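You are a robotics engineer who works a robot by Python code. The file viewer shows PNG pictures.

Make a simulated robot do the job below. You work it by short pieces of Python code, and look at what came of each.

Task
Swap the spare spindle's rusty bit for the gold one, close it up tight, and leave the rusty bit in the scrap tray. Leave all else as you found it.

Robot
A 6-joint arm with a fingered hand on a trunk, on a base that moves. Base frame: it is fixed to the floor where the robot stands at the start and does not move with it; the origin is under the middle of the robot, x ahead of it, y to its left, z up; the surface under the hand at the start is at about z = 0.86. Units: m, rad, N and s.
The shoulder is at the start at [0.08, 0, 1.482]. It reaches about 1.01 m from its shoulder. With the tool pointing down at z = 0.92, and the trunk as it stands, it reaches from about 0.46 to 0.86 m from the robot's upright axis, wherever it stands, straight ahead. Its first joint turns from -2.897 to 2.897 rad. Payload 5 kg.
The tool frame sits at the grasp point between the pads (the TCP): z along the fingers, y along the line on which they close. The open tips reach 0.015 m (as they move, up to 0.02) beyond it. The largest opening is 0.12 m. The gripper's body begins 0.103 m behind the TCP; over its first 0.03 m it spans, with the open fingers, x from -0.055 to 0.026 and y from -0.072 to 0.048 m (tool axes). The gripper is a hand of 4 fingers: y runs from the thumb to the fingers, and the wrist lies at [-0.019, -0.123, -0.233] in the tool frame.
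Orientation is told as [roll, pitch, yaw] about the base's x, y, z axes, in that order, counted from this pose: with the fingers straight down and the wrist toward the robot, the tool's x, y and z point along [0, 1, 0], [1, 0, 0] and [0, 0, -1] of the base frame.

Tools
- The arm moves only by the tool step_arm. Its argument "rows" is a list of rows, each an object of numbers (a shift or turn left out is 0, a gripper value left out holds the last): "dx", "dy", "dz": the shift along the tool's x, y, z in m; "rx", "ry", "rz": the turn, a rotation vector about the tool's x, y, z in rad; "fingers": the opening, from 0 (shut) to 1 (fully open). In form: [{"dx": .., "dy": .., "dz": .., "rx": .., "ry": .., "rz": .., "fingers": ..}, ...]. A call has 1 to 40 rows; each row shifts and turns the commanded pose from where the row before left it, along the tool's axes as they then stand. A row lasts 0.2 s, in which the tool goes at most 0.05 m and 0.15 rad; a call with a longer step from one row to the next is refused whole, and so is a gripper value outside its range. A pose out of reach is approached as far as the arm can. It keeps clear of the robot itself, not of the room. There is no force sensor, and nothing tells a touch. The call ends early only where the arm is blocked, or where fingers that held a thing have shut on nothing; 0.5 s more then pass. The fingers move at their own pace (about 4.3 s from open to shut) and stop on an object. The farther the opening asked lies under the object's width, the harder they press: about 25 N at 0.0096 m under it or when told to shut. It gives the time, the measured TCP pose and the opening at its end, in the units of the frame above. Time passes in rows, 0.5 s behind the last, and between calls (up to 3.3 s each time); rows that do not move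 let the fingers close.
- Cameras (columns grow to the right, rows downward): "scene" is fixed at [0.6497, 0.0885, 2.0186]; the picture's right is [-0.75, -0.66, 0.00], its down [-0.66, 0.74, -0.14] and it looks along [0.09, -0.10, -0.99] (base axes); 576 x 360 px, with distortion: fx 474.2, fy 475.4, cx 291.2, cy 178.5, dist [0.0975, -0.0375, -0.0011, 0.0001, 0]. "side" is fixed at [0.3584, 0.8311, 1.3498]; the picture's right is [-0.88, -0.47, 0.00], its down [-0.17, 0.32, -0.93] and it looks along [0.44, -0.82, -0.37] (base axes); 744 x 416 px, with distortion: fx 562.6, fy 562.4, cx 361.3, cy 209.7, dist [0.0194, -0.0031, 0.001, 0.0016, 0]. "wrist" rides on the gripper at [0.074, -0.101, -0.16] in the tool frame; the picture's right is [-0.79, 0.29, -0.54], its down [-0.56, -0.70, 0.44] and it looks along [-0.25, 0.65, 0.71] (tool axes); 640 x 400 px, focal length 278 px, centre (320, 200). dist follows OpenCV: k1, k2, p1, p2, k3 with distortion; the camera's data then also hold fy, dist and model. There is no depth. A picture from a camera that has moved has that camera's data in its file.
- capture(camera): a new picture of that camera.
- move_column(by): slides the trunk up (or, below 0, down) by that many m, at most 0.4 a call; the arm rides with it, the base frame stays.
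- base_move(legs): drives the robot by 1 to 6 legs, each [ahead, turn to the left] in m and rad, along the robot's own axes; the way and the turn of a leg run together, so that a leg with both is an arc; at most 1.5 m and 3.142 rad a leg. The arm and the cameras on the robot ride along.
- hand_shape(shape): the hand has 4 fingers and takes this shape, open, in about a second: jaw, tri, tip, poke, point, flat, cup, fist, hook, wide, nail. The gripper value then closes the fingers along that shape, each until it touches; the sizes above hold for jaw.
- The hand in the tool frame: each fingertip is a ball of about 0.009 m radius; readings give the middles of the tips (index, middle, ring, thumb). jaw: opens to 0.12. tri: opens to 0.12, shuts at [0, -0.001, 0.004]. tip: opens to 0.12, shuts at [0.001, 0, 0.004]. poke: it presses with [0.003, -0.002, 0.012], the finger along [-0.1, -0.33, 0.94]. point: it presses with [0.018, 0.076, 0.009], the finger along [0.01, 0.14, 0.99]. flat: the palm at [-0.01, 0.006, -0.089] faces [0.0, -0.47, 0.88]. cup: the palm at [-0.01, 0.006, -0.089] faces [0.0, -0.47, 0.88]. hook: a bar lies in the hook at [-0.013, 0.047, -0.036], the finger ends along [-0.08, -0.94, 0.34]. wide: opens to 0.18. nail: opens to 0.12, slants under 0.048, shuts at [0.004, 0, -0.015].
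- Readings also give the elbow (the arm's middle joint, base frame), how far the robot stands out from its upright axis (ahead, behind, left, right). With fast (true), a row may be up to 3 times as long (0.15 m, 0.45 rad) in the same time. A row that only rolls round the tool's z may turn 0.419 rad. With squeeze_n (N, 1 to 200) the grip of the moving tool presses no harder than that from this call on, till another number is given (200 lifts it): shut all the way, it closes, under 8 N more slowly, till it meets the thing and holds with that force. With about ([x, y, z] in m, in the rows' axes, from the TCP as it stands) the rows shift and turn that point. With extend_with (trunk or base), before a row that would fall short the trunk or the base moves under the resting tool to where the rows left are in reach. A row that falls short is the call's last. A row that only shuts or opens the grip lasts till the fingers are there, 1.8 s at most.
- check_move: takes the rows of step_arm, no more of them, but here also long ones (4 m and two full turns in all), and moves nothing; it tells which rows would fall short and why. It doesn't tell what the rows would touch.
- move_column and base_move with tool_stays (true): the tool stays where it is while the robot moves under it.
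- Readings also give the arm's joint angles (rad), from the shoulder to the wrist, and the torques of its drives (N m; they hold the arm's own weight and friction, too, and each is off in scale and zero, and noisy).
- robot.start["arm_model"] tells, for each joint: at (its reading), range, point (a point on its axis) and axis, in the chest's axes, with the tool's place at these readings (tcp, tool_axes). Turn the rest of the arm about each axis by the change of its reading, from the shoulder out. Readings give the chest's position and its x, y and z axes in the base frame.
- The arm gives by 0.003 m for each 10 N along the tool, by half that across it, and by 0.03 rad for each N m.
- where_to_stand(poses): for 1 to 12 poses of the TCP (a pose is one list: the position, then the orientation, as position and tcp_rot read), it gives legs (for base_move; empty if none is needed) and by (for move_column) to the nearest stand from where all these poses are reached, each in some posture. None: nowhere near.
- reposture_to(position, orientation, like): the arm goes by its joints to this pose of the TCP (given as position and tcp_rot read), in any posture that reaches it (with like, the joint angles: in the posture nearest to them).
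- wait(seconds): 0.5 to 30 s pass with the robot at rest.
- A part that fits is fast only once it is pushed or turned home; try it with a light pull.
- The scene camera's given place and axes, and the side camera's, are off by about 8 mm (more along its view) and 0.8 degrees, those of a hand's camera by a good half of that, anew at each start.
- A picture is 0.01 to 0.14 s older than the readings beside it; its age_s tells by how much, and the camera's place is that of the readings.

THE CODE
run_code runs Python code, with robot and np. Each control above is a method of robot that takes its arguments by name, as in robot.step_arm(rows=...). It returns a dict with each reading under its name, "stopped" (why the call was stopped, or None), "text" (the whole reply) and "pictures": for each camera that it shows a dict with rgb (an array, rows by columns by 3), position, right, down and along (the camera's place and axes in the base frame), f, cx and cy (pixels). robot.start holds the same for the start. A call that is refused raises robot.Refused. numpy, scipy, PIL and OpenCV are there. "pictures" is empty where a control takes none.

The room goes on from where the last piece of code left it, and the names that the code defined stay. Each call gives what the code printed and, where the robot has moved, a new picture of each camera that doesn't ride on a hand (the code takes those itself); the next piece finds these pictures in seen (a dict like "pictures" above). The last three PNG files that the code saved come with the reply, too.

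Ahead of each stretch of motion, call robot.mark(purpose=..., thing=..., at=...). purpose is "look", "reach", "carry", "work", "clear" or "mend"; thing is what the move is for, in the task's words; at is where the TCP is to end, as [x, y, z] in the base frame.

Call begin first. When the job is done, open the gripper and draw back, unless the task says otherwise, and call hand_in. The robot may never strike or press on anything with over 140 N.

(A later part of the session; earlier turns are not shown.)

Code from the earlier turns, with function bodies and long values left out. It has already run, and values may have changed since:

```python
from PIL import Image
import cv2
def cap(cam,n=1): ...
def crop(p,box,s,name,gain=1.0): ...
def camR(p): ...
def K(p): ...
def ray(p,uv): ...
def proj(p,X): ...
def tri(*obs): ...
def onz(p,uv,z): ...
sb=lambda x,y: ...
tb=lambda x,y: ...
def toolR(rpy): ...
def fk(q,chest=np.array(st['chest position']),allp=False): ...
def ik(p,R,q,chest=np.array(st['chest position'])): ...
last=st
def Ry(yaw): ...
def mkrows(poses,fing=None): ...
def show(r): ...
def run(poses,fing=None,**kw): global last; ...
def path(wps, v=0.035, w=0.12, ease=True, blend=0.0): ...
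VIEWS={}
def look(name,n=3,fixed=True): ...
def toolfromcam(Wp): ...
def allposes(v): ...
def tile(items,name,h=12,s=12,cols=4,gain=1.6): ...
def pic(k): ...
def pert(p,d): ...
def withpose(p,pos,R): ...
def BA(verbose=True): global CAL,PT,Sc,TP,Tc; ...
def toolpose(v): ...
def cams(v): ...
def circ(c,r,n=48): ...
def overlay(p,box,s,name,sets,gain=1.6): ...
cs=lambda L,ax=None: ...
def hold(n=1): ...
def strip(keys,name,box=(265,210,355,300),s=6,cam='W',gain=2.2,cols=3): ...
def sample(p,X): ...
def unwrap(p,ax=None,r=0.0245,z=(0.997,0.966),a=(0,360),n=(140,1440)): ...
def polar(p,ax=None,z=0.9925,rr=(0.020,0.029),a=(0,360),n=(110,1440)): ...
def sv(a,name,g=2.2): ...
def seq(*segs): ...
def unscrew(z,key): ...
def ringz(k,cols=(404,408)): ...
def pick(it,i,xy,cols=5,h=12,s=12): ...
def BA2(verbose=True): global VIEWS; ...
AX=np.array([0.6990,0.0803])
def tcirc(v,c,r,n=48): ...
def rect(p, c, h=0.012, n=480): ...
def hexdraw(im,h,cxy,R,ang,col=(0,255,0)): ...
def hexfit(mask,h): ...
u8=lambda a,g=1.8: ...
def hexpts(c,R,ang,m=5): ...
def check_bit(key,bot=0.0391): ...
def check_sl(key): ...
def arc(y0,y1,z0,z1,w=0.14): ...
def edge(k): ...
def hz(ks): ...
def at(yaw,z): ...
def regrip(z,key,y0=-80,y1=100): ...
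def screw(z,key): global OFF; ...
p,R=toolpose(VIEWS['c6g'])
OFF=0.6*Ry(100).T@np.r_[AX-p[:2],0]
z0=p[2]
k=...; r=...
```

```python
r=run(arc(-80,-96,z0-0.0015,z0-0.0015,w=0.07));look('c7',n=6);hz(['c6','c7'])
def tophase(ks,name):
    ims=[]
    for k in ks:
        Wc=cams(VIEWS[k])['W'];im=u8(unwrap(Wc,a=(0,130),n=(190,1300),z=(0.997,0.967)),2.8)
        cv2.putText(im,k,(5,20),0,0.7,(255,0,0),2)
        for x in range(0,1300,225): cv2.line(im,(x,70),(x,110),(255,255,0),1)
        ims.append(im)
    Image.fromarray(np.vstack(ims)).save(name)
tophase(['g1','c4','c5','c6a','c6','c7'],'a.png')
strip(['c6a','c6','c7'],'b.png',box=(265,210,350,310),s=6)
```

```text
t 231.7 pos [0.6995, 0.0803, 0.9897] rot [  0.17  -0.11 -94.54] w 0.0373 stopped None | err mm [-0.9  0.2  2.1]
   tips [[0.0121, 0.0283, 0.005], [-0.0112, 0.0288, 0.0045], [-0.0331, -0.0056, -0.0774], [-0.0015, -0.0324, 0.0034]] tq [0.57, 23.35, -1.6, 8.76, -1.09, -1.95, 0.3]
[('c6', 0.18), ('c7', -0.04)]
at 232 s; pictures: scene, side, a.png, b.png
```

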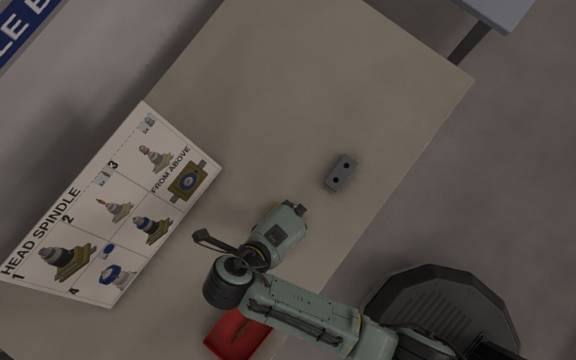

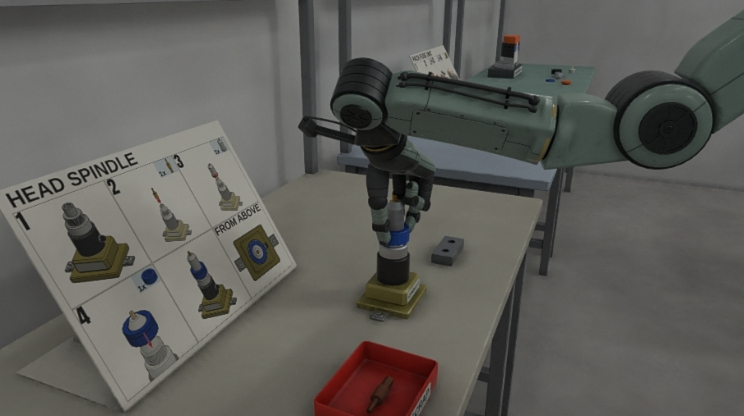

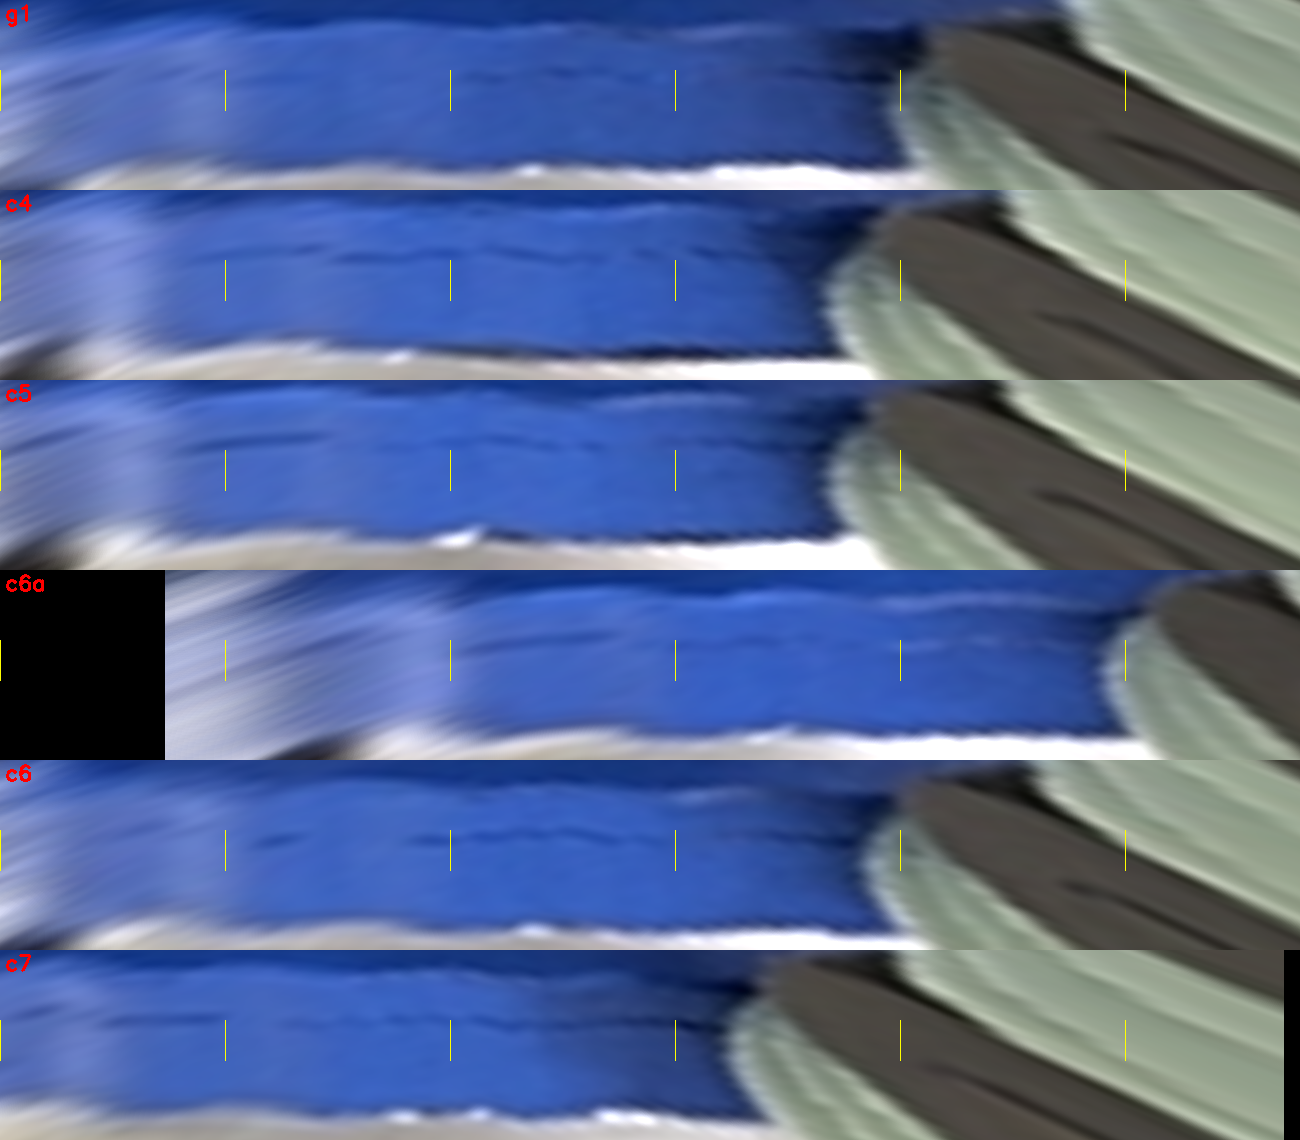

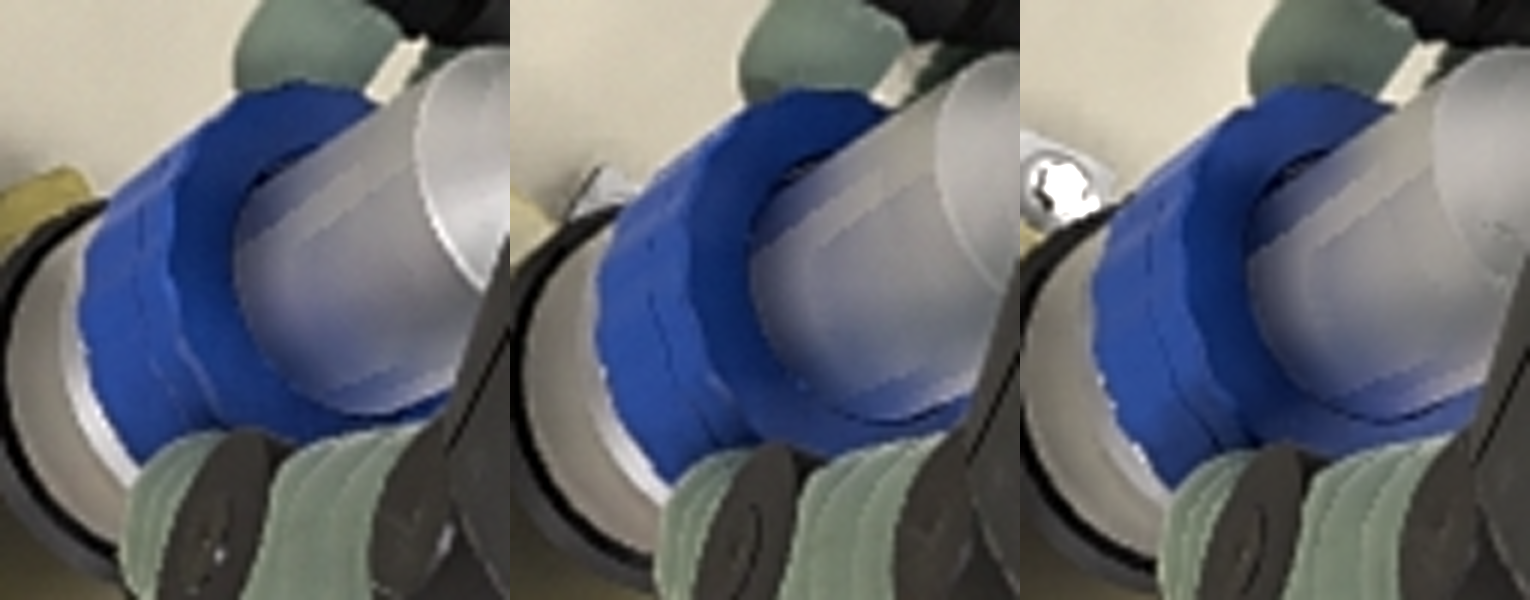

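```python
def phase(k,N=18):
    v=VIEWS[k];Wc=cams(v)['W'];yaw=np.degrees(v['r']['tcp_rot'][2]);a0,a1=yaw+92,yaw+157
    im=unwrap(Wc,a=(a0,a1),n=(140,260),z=(0.980,0.966));b=im[...,0]
    lo=np.median(b[:25],0);hi=b[50:].max(0);h=lo+0.35*(np.minimum(hi,90)-lo)
    e=np.array([np.argmax(b[:,j]>h[j]) for j in range(260)],float);A=np.radians(np.linspace(a0,a1,260));u=np.linspace(-1,1,260)
    M=np.c_[np.cos(N*A),np.sin(N*A),u*0+1,u,u*u];c=np.linalg.lstsq(M,e,rcond=None)[0]
    return round(float(yaw),1),round(float(np.degrees(np.arctan2(c[1],c[0]))/N%(360/N)),1),round(float(np.hypot(*c[:2])),1),round(float((M@c-e).std()),1)
c=AX+[0.0003,0]
r=run(*seq((lambda:path([([*c,0.9875],Ry(-96))]),0.55),(lambda:hold(1),0.56),(lambda:path([([*c,0.986],Ry(-10))],w=0.145),None)))
look('d0')
r=run(hold(1),fing=0.0,squeeze_n=200);look('d1')
p,R=toolpose(VIEWS['d1']);OFF=0.6*Ry(-10).T@np.r_[AX-p[:2],0];z0=p[2]
r=run(arc(-10,-26,z0-0.0005,z0-0.001,w=0.07));look('d2')
for k in ['a3','g1','u1','c5','c6g','c6a','c6','c7','d0','d1','d2']: print(k,phase(k))
strip(['d0','d1','d2'],'b.png',box=(265,210,350,310),s=6)
```

```text
t 236.0 pos [0.697, 0.083, 0.9884] rot [-0.23 -0.06 -9.05] w 0.0666 stopped None | err mm [-2.3  2.7  2.4]
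   tips [[0.011, 0.0434, 0.005], [-0.0125, 0.042, 0.005], [-0.0327, -0.0081, -0.066], [0.0, -0.0449, 0.0034]] tq [0.71, 19.06, -0.75, 10.71, -0.32, 1.2, 0.25]
t 238.1 pos [0.6974, 0.0832, 0.9881] rot [-0.11 -0.11 -9.17] w 0.0416 stopped None | err mm [-1.9  2.9  2.1]
   tips [[0.012, 0.0308, 0.0052], [-0.0109, 0.0325, 0.0047], [-0.0323, -0.0083, -0.0721], [0.0009, -0.029, 0.0025]] tq [0.7, 19.16, -0.81, 11.0, -0.71, 0.66, 0.16]
t 239.7 pos [0.6972, 0.083, 0.99] rot [  0.23   0.17 -24.24] w 0.0394 stopped None | err mm [-1.3  0.8  2.2]
   tips [[0.0131, 0.0302, 0.0049], [-0.0107, 0.0339, 0.0053], [-0.0335, -0.0055, -0.0786], [-0.0024, -0.0277, 0.0033]] tq [3.49, 18.58, -0.68, 11.15, -2.08, 0.14, 0.17]
a3 (-79.9, 10.0, 7.1, 3.5)
g1 (-79.7, 6.0, 6.1, 1.8)
u1 (-24.9, 3.3, 3.7, 2.2)
c5 (-79.2, 19.5, 4.6, 5.2)
c6g (101.0, 1.3, 4.6, 3.0)
c6a (-49.0, 9.0, 5.3, 2.6)
c6 (-78.6, 5.6, 6.8, 2.7)
c7 (-94.5, 13.7, 7.5, 3.2)
d0 (-9.1, 9.7, 4.8, 3.3)
d1 (-9.2, 10.1, 4.5, 2.7)
d2 (-24.2, 14.3, 6.0, 2.9)
at 240 s; pictures: scene, side, b.png
```

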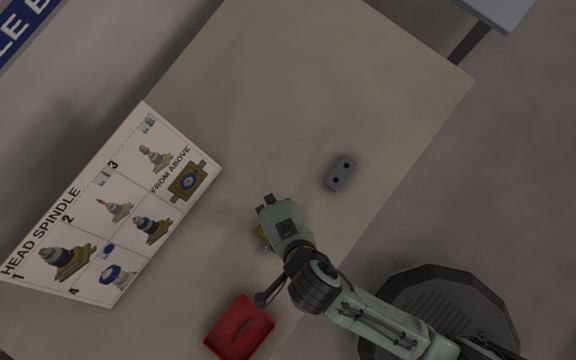

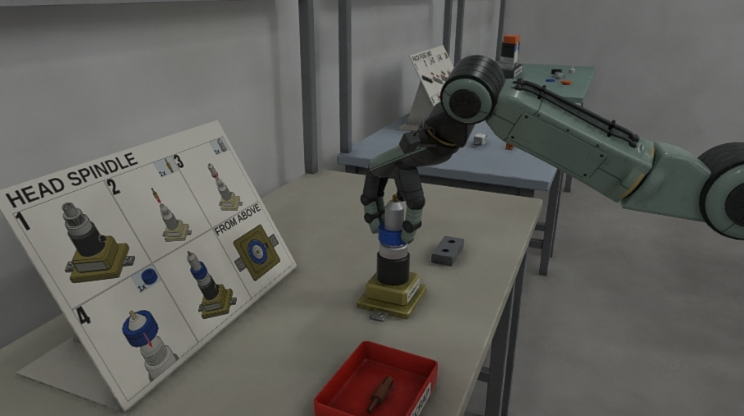

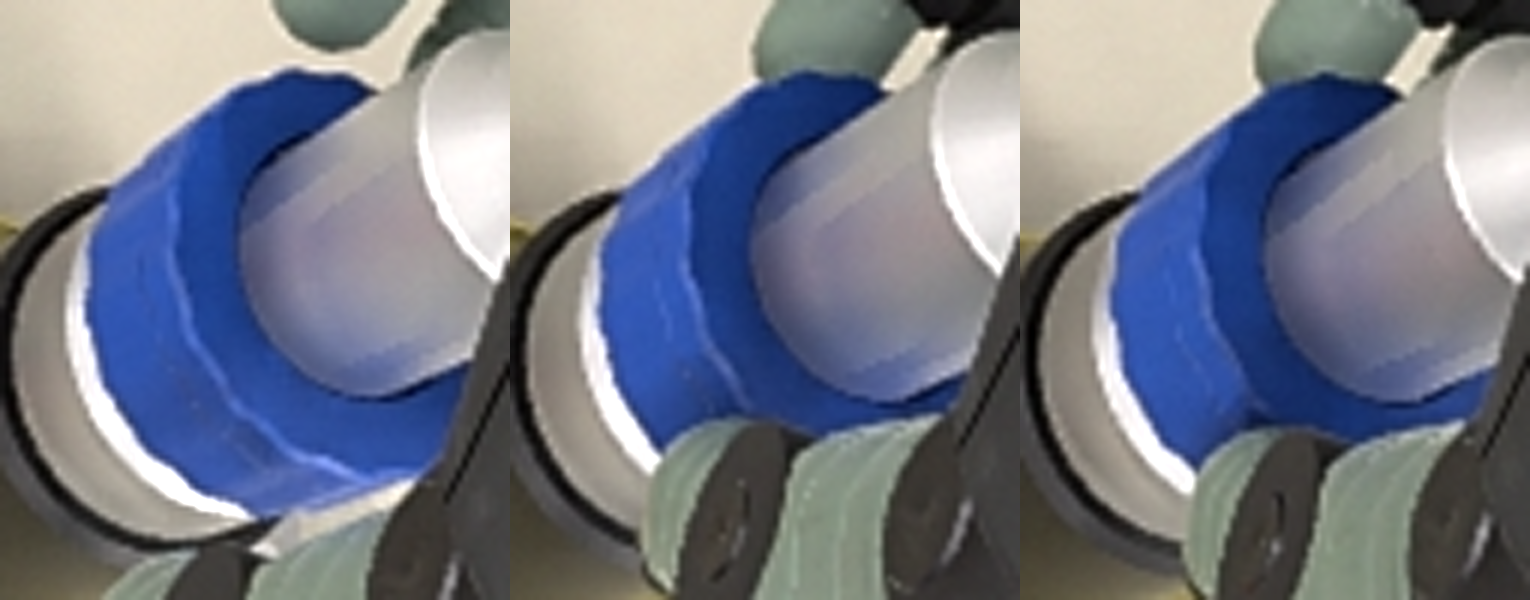

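```python
look('d2',n=14)
def sidephase(ks,name,a=(60,150)):
    ims=[]
    for k in ks:
        im=unwrap(cams(VIEWS[k])['S'],a=a,n=(100,900),z=(0.984,0.974));g=im[...,2]
        pr=g.mean(0);A=np.radians(np.linspace(*a,900));s=slice(100,650);u=np.linspace(-1,1,900)
        M=np.c_[np.cos(18*A),np.sin(18*A),u*0+1,u,u*u,u**3][s];c=np.linalg.lstsq(M,pr[s],rcond=None)[0]
        print(k,'side phase',round(np.degrees(np.arctan2(c[1],c[0]))/18%20,1),'amp',round(np.hypot(*c[:2]),2),'res',round((M@c-pr[s]).std(),2))
        g=np.clip((g-cv2.GaussianBlur(g,(0,0),90))*14+128,0,255).astype(np.uint8);g=np.ascontiguousarray(np.dstack([g]*3));cv2.putText(g,k,(5,20),0,0.7,(255,0,0),2);ims.append(g)
    Image.fromarray(np.vstack(ims)).save(name)
sidephase(['start','a1','u1','d0','d1','d2'],'a.png')
def handunwrap(ks,name):
    ims=[]
    for k in ks:
        Wc=cams(VIEWS[k])['W'];im=u8(unwrap(Wc,a=(30,170),n=(190,1400),z=(0.997,0.967)),2.6)
        cv2.putText(im,k,(5,20),0,0.7,(255,0,0),2)
        for x in range(100,1400,200): cv2.line(im,(x,70),(x,110),(255,255,0),1)
        ims.append(im)
    Image.fromarray(np.vstack(ims)).save(name)
handunwrap(['u1','d0','d1','d2'],'b.png')
strip(['start','d1','d2'],'c.png',box=(372,205,418,262),s=11,cam='S',gain=2.0)
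```

```text
start side phase 11.5 amp 1.34 res 0.21
a1 side phase 11.7 amp 1.42 res 0.24
u1 side phase 5.2 amp 1.27 res 0.26
d0 side phase 16.4 amp 1.22 res 0.21
d1 side phase 16.4 amp 1.2 res 0.17
d2 side phase 16.4 amp 1.16 res 0.24
at 240 s; pictures: a.png, b.png, c.png
```

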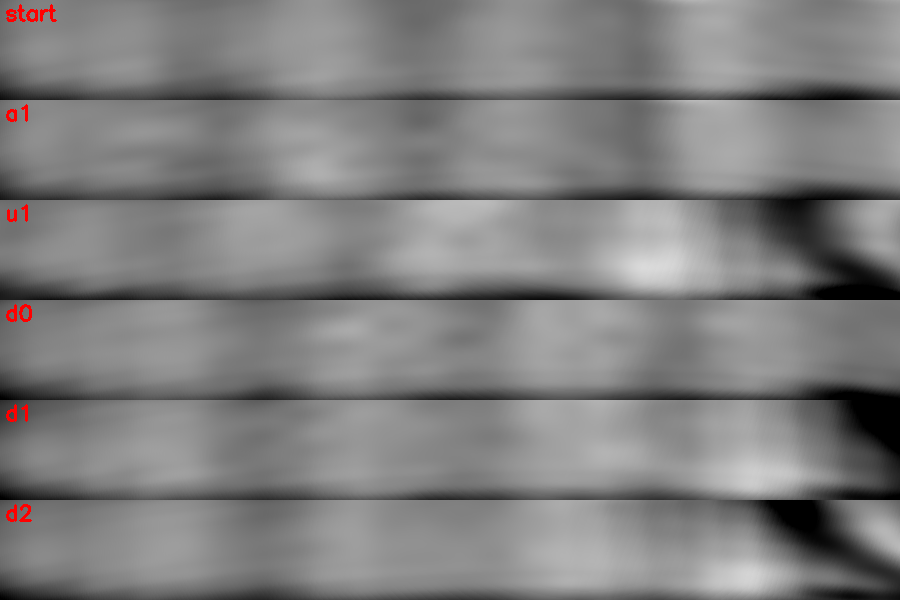

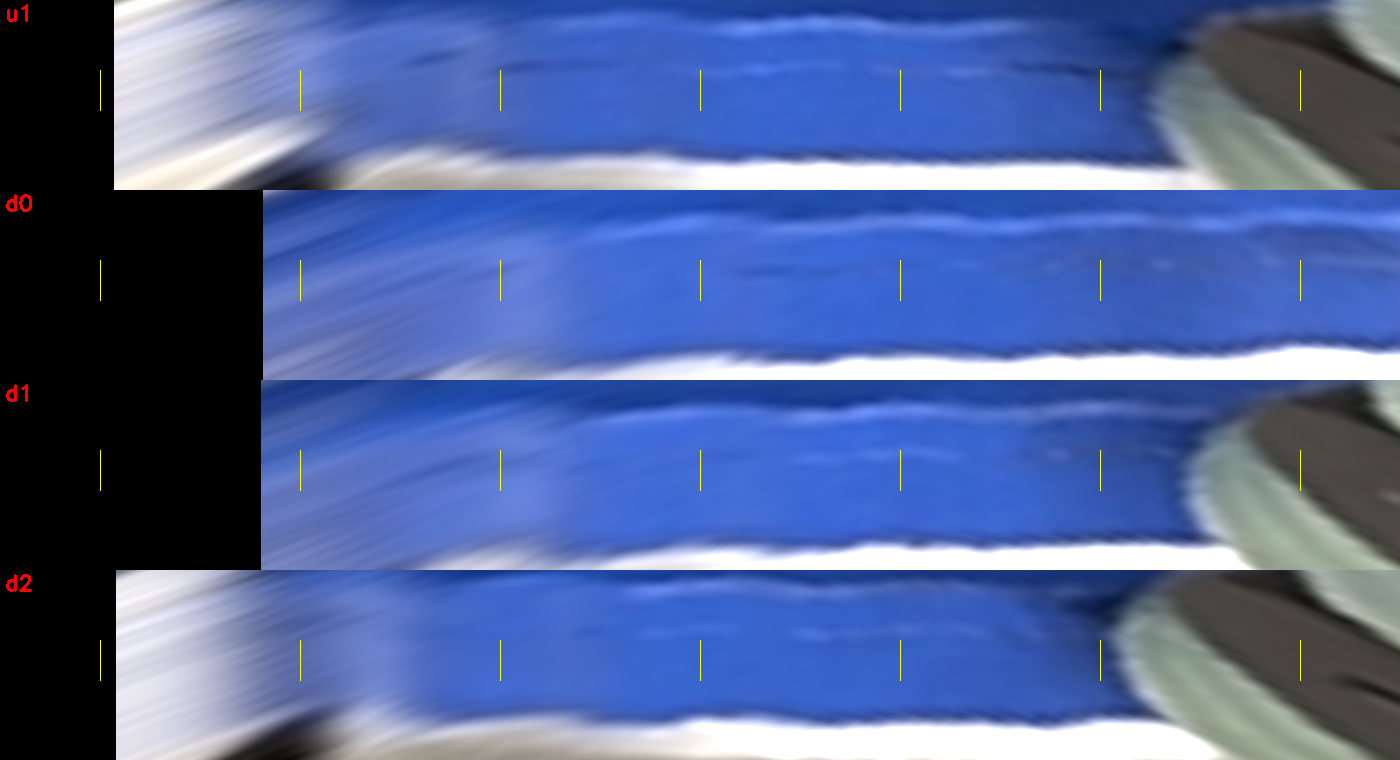

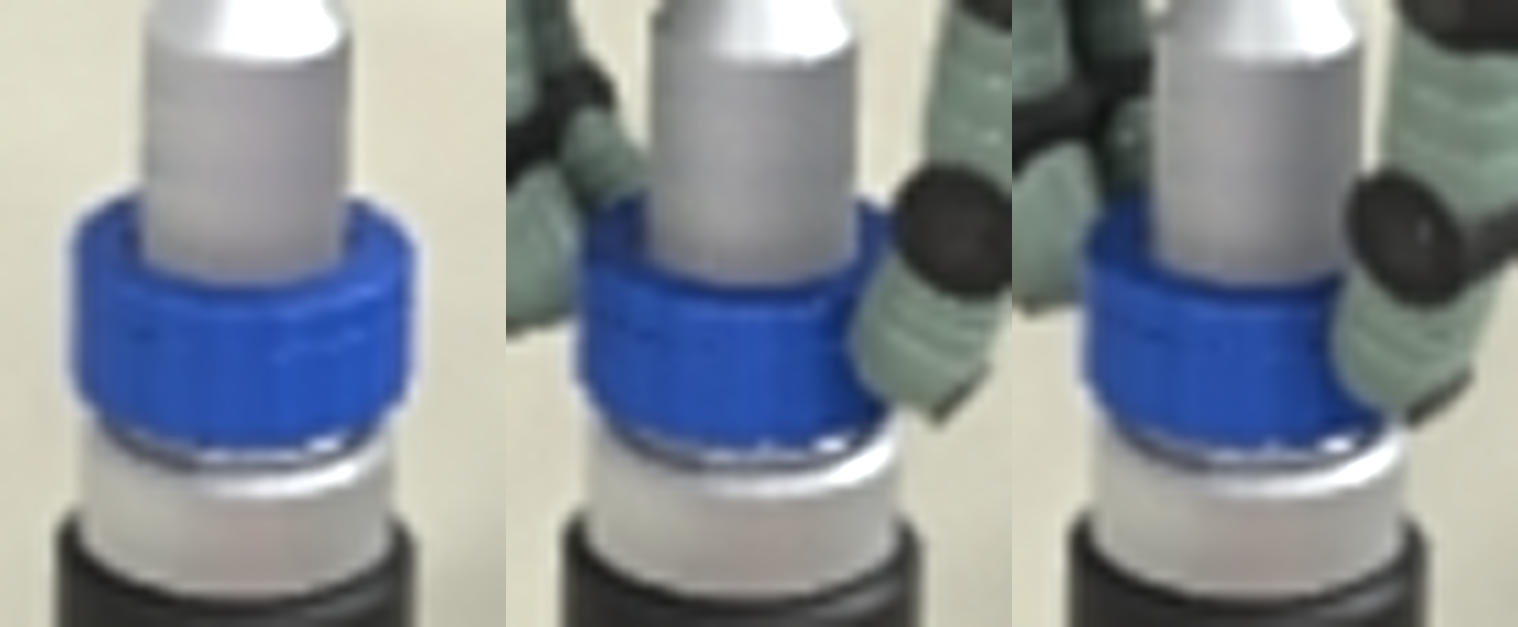

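```python
r=run(arc(-26,-40,z0-0.001,z0-0.001,w=0.07));look('d3',n=10)
sidephase(['start','d1','d2','d3'],'a.png',a=(50,130))
strip(['start','d2','d3'],'c.png',box=(372,205,418,262),s=11,cam='S',gain=2.0)
```

```text
t 241.0 pos [0.7, 0.0861, 0.9908] rot [  0.4   -0.11 -38.1 ] w 0.0401 stopped None | err mm [1.1 3.8 3. ]
   tips [[0.0132, 0.0294, 0.0034], [-0.0107, 0.0339, 0.0053], [-0.0335, -0.0055, -0.0786], [0.0028, -0.028, 0.0024]] tq [3.65, 15.75, -0.7, 10.04, -2.73, -1.89, 0.02]
start side phase 10.7 amp 1.22 res 0.38
d1 side phase 15.7 amp 1.1 res 0.43
d2 side phase 15.7 amp 1.07 res 0.43
d3 side phase 15.8 amp 0.88 res 0.46
at 241 s; pictures: scene, side, a.png, c.png
```

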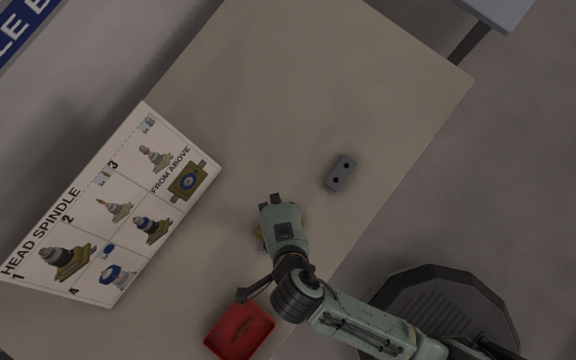

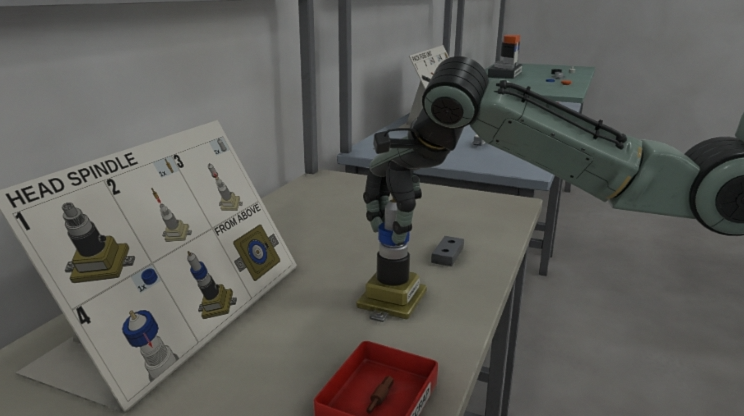

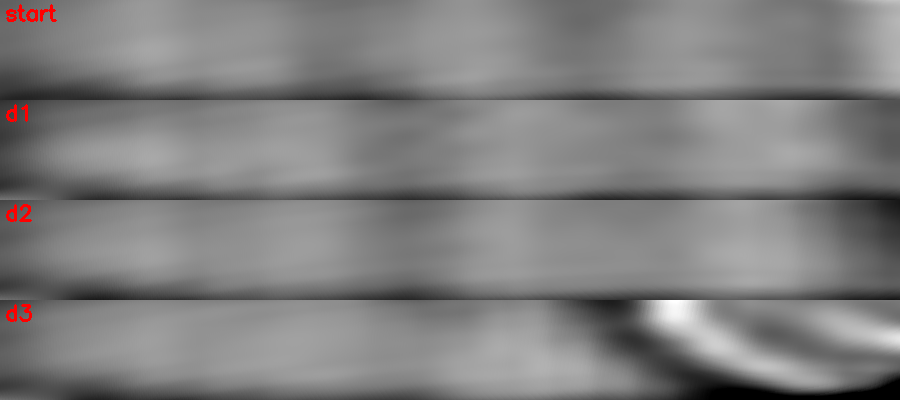

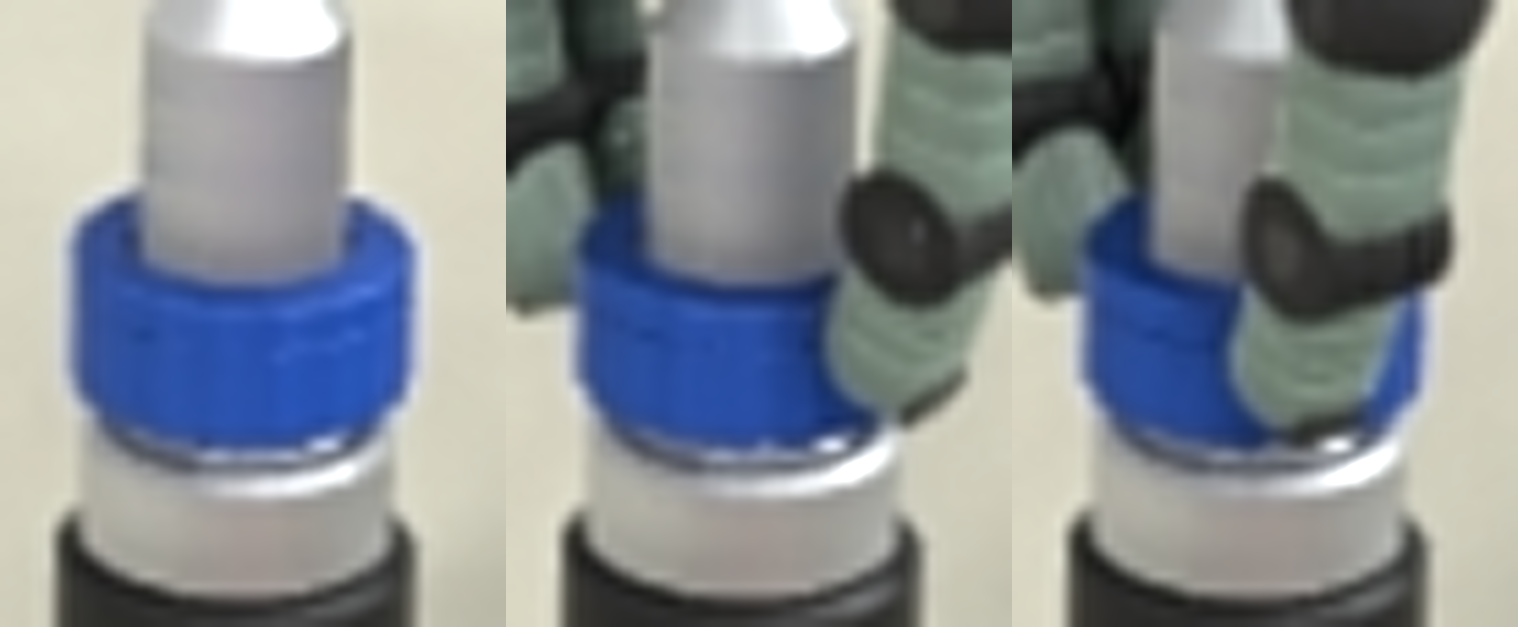

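```python
robot.mark(purpose='clear',thing='closed spindle',at=[0.62,-0.12,1.15])
r=run(*seq((lambda:hold(1),0.6),(lambda:path([([*AX,1.10],Ry(-35)),([0.62,-0.12,1.15],Ry(-15))],v=0.03,blend=0.8),1.0)))
v=look('end',n=10);hz(['a1','end']);sidephase(['start','d1','end'],'x.png')
strip(['start','end'],'a.png',box=(350,185,440,325),s=7,cam='S',gain=1.7)
crop(v['W'],(0,0,640,400),2,'b.png',1.4)
strip(['start','end'],'c.png',box=(0,90,380,360),s=2,cam='T',gain=1.7)
```

```text
t 245.5 pos [0.6223, -0.1224, 1.1517] rot [ -0.11   0.11 -14.04] w 0.1148 stopped None | err mm [ 2.3 -2.4  1.7]
   tips [[0.0105, 0.0671, 0.0051], [-0.0107, 0.0696, 0.0044], [-0.0332, -0.0078, -0.0649], [0.0002, -0.0704, 0.0017]] tq [-0.31, 16.93, -1.06, 7.82, 0.21, 1.17, 0.23]
[('a1', -0.01), ('end', -0.08)]
start side phase 11.5 amp 1.34 res 0.21
d1 side phase 16.4 amp 1.2 res 0.17
end side phase 16.1 amp 1.27 res 0.21
at 245 s; pictures: scene, side, a.png, b.png, c.png
```

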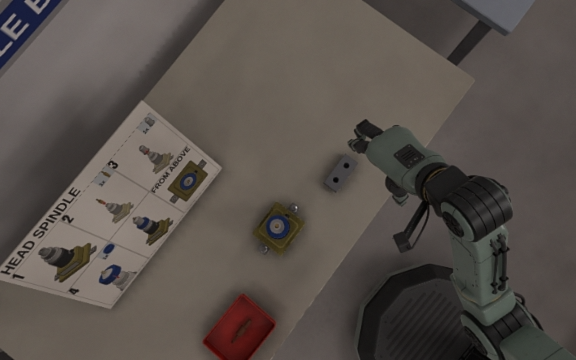

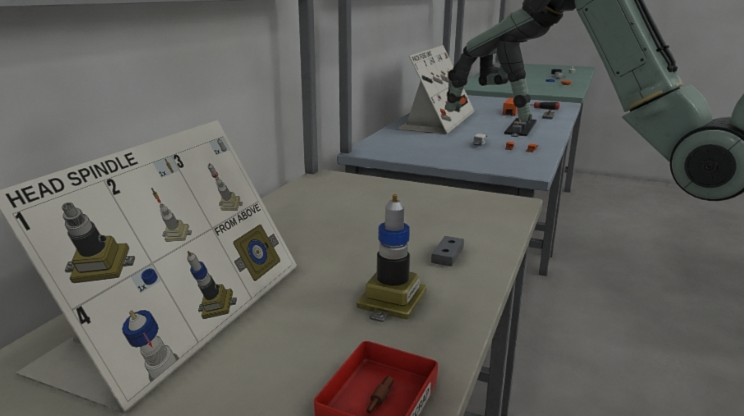

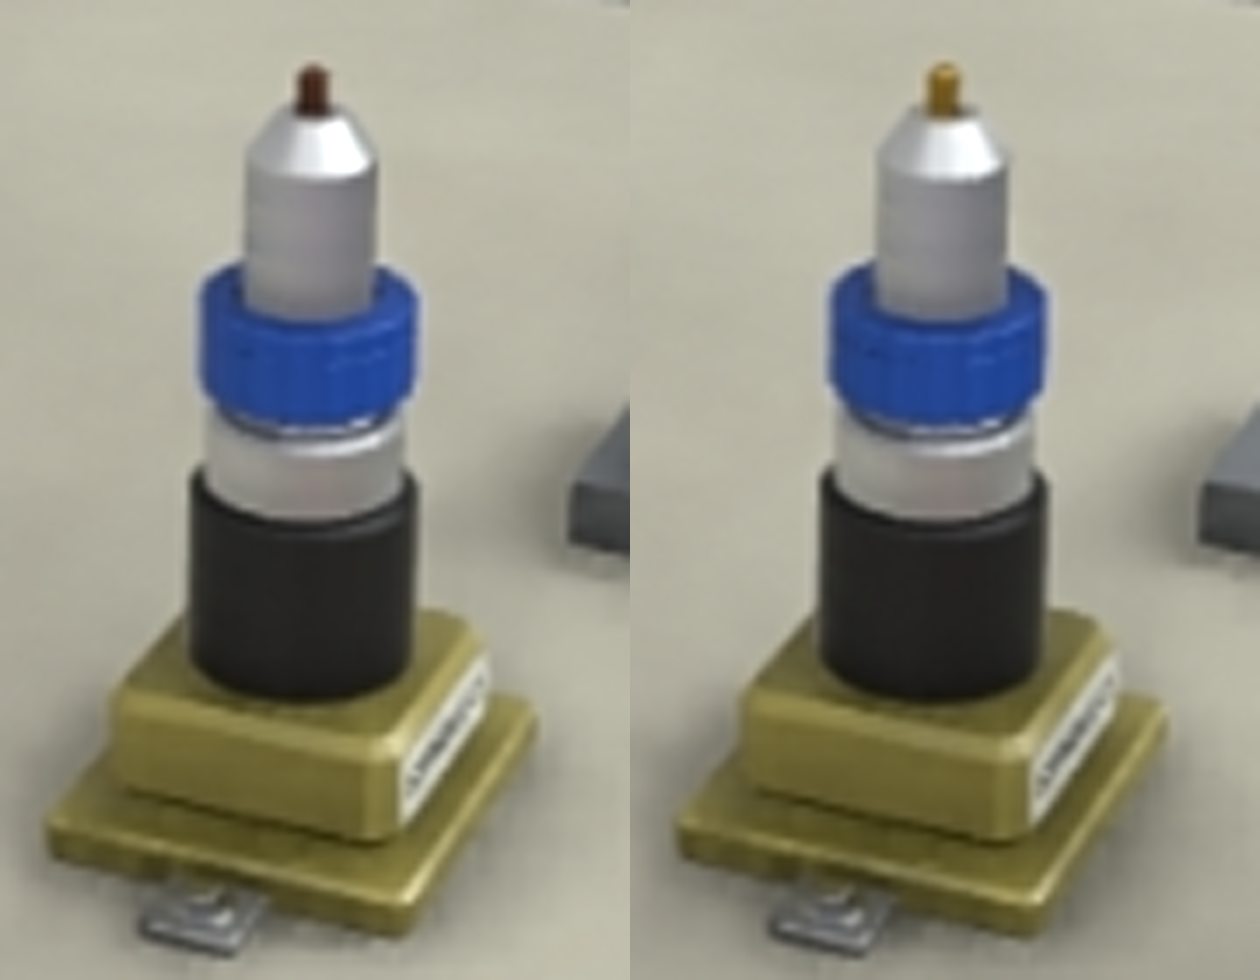

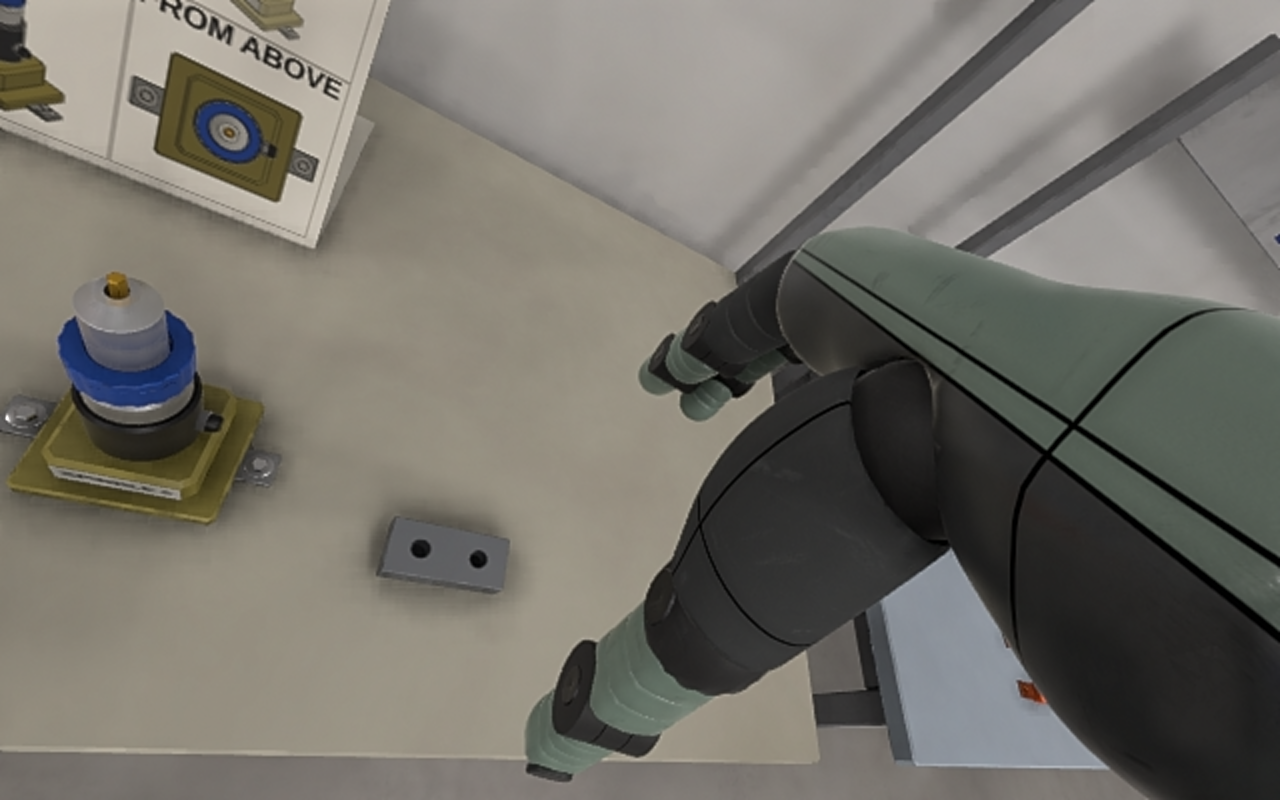

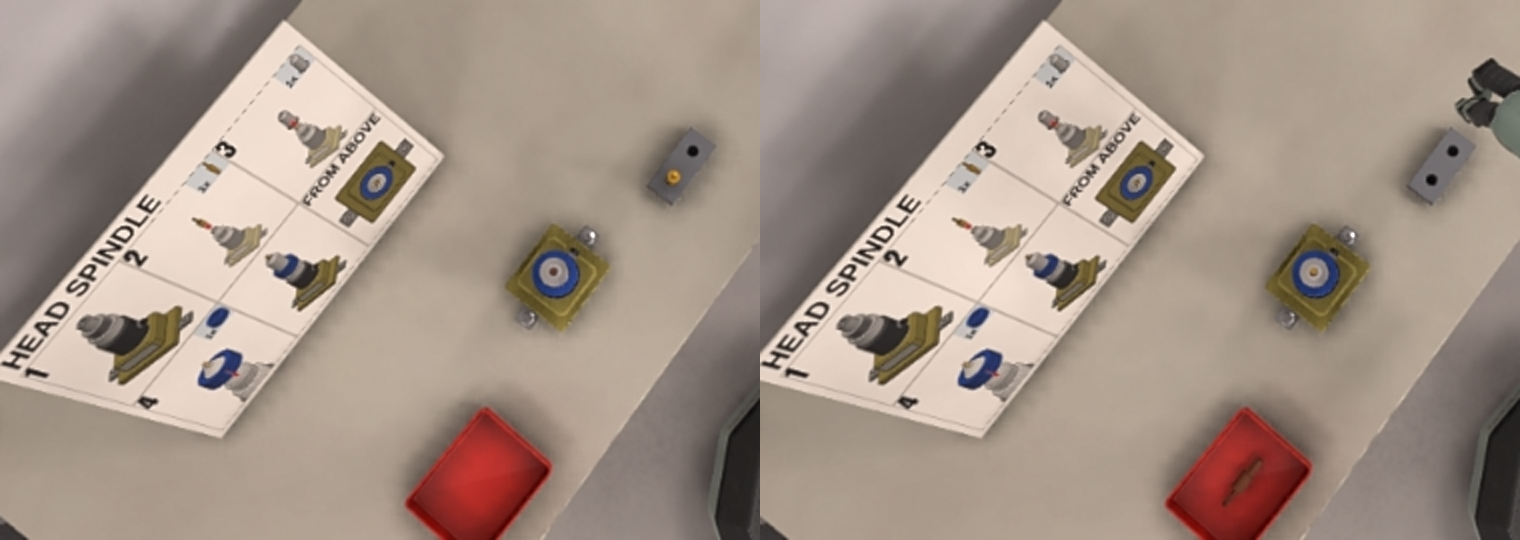

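Request:
hand_in()

```text
Handed in.
```

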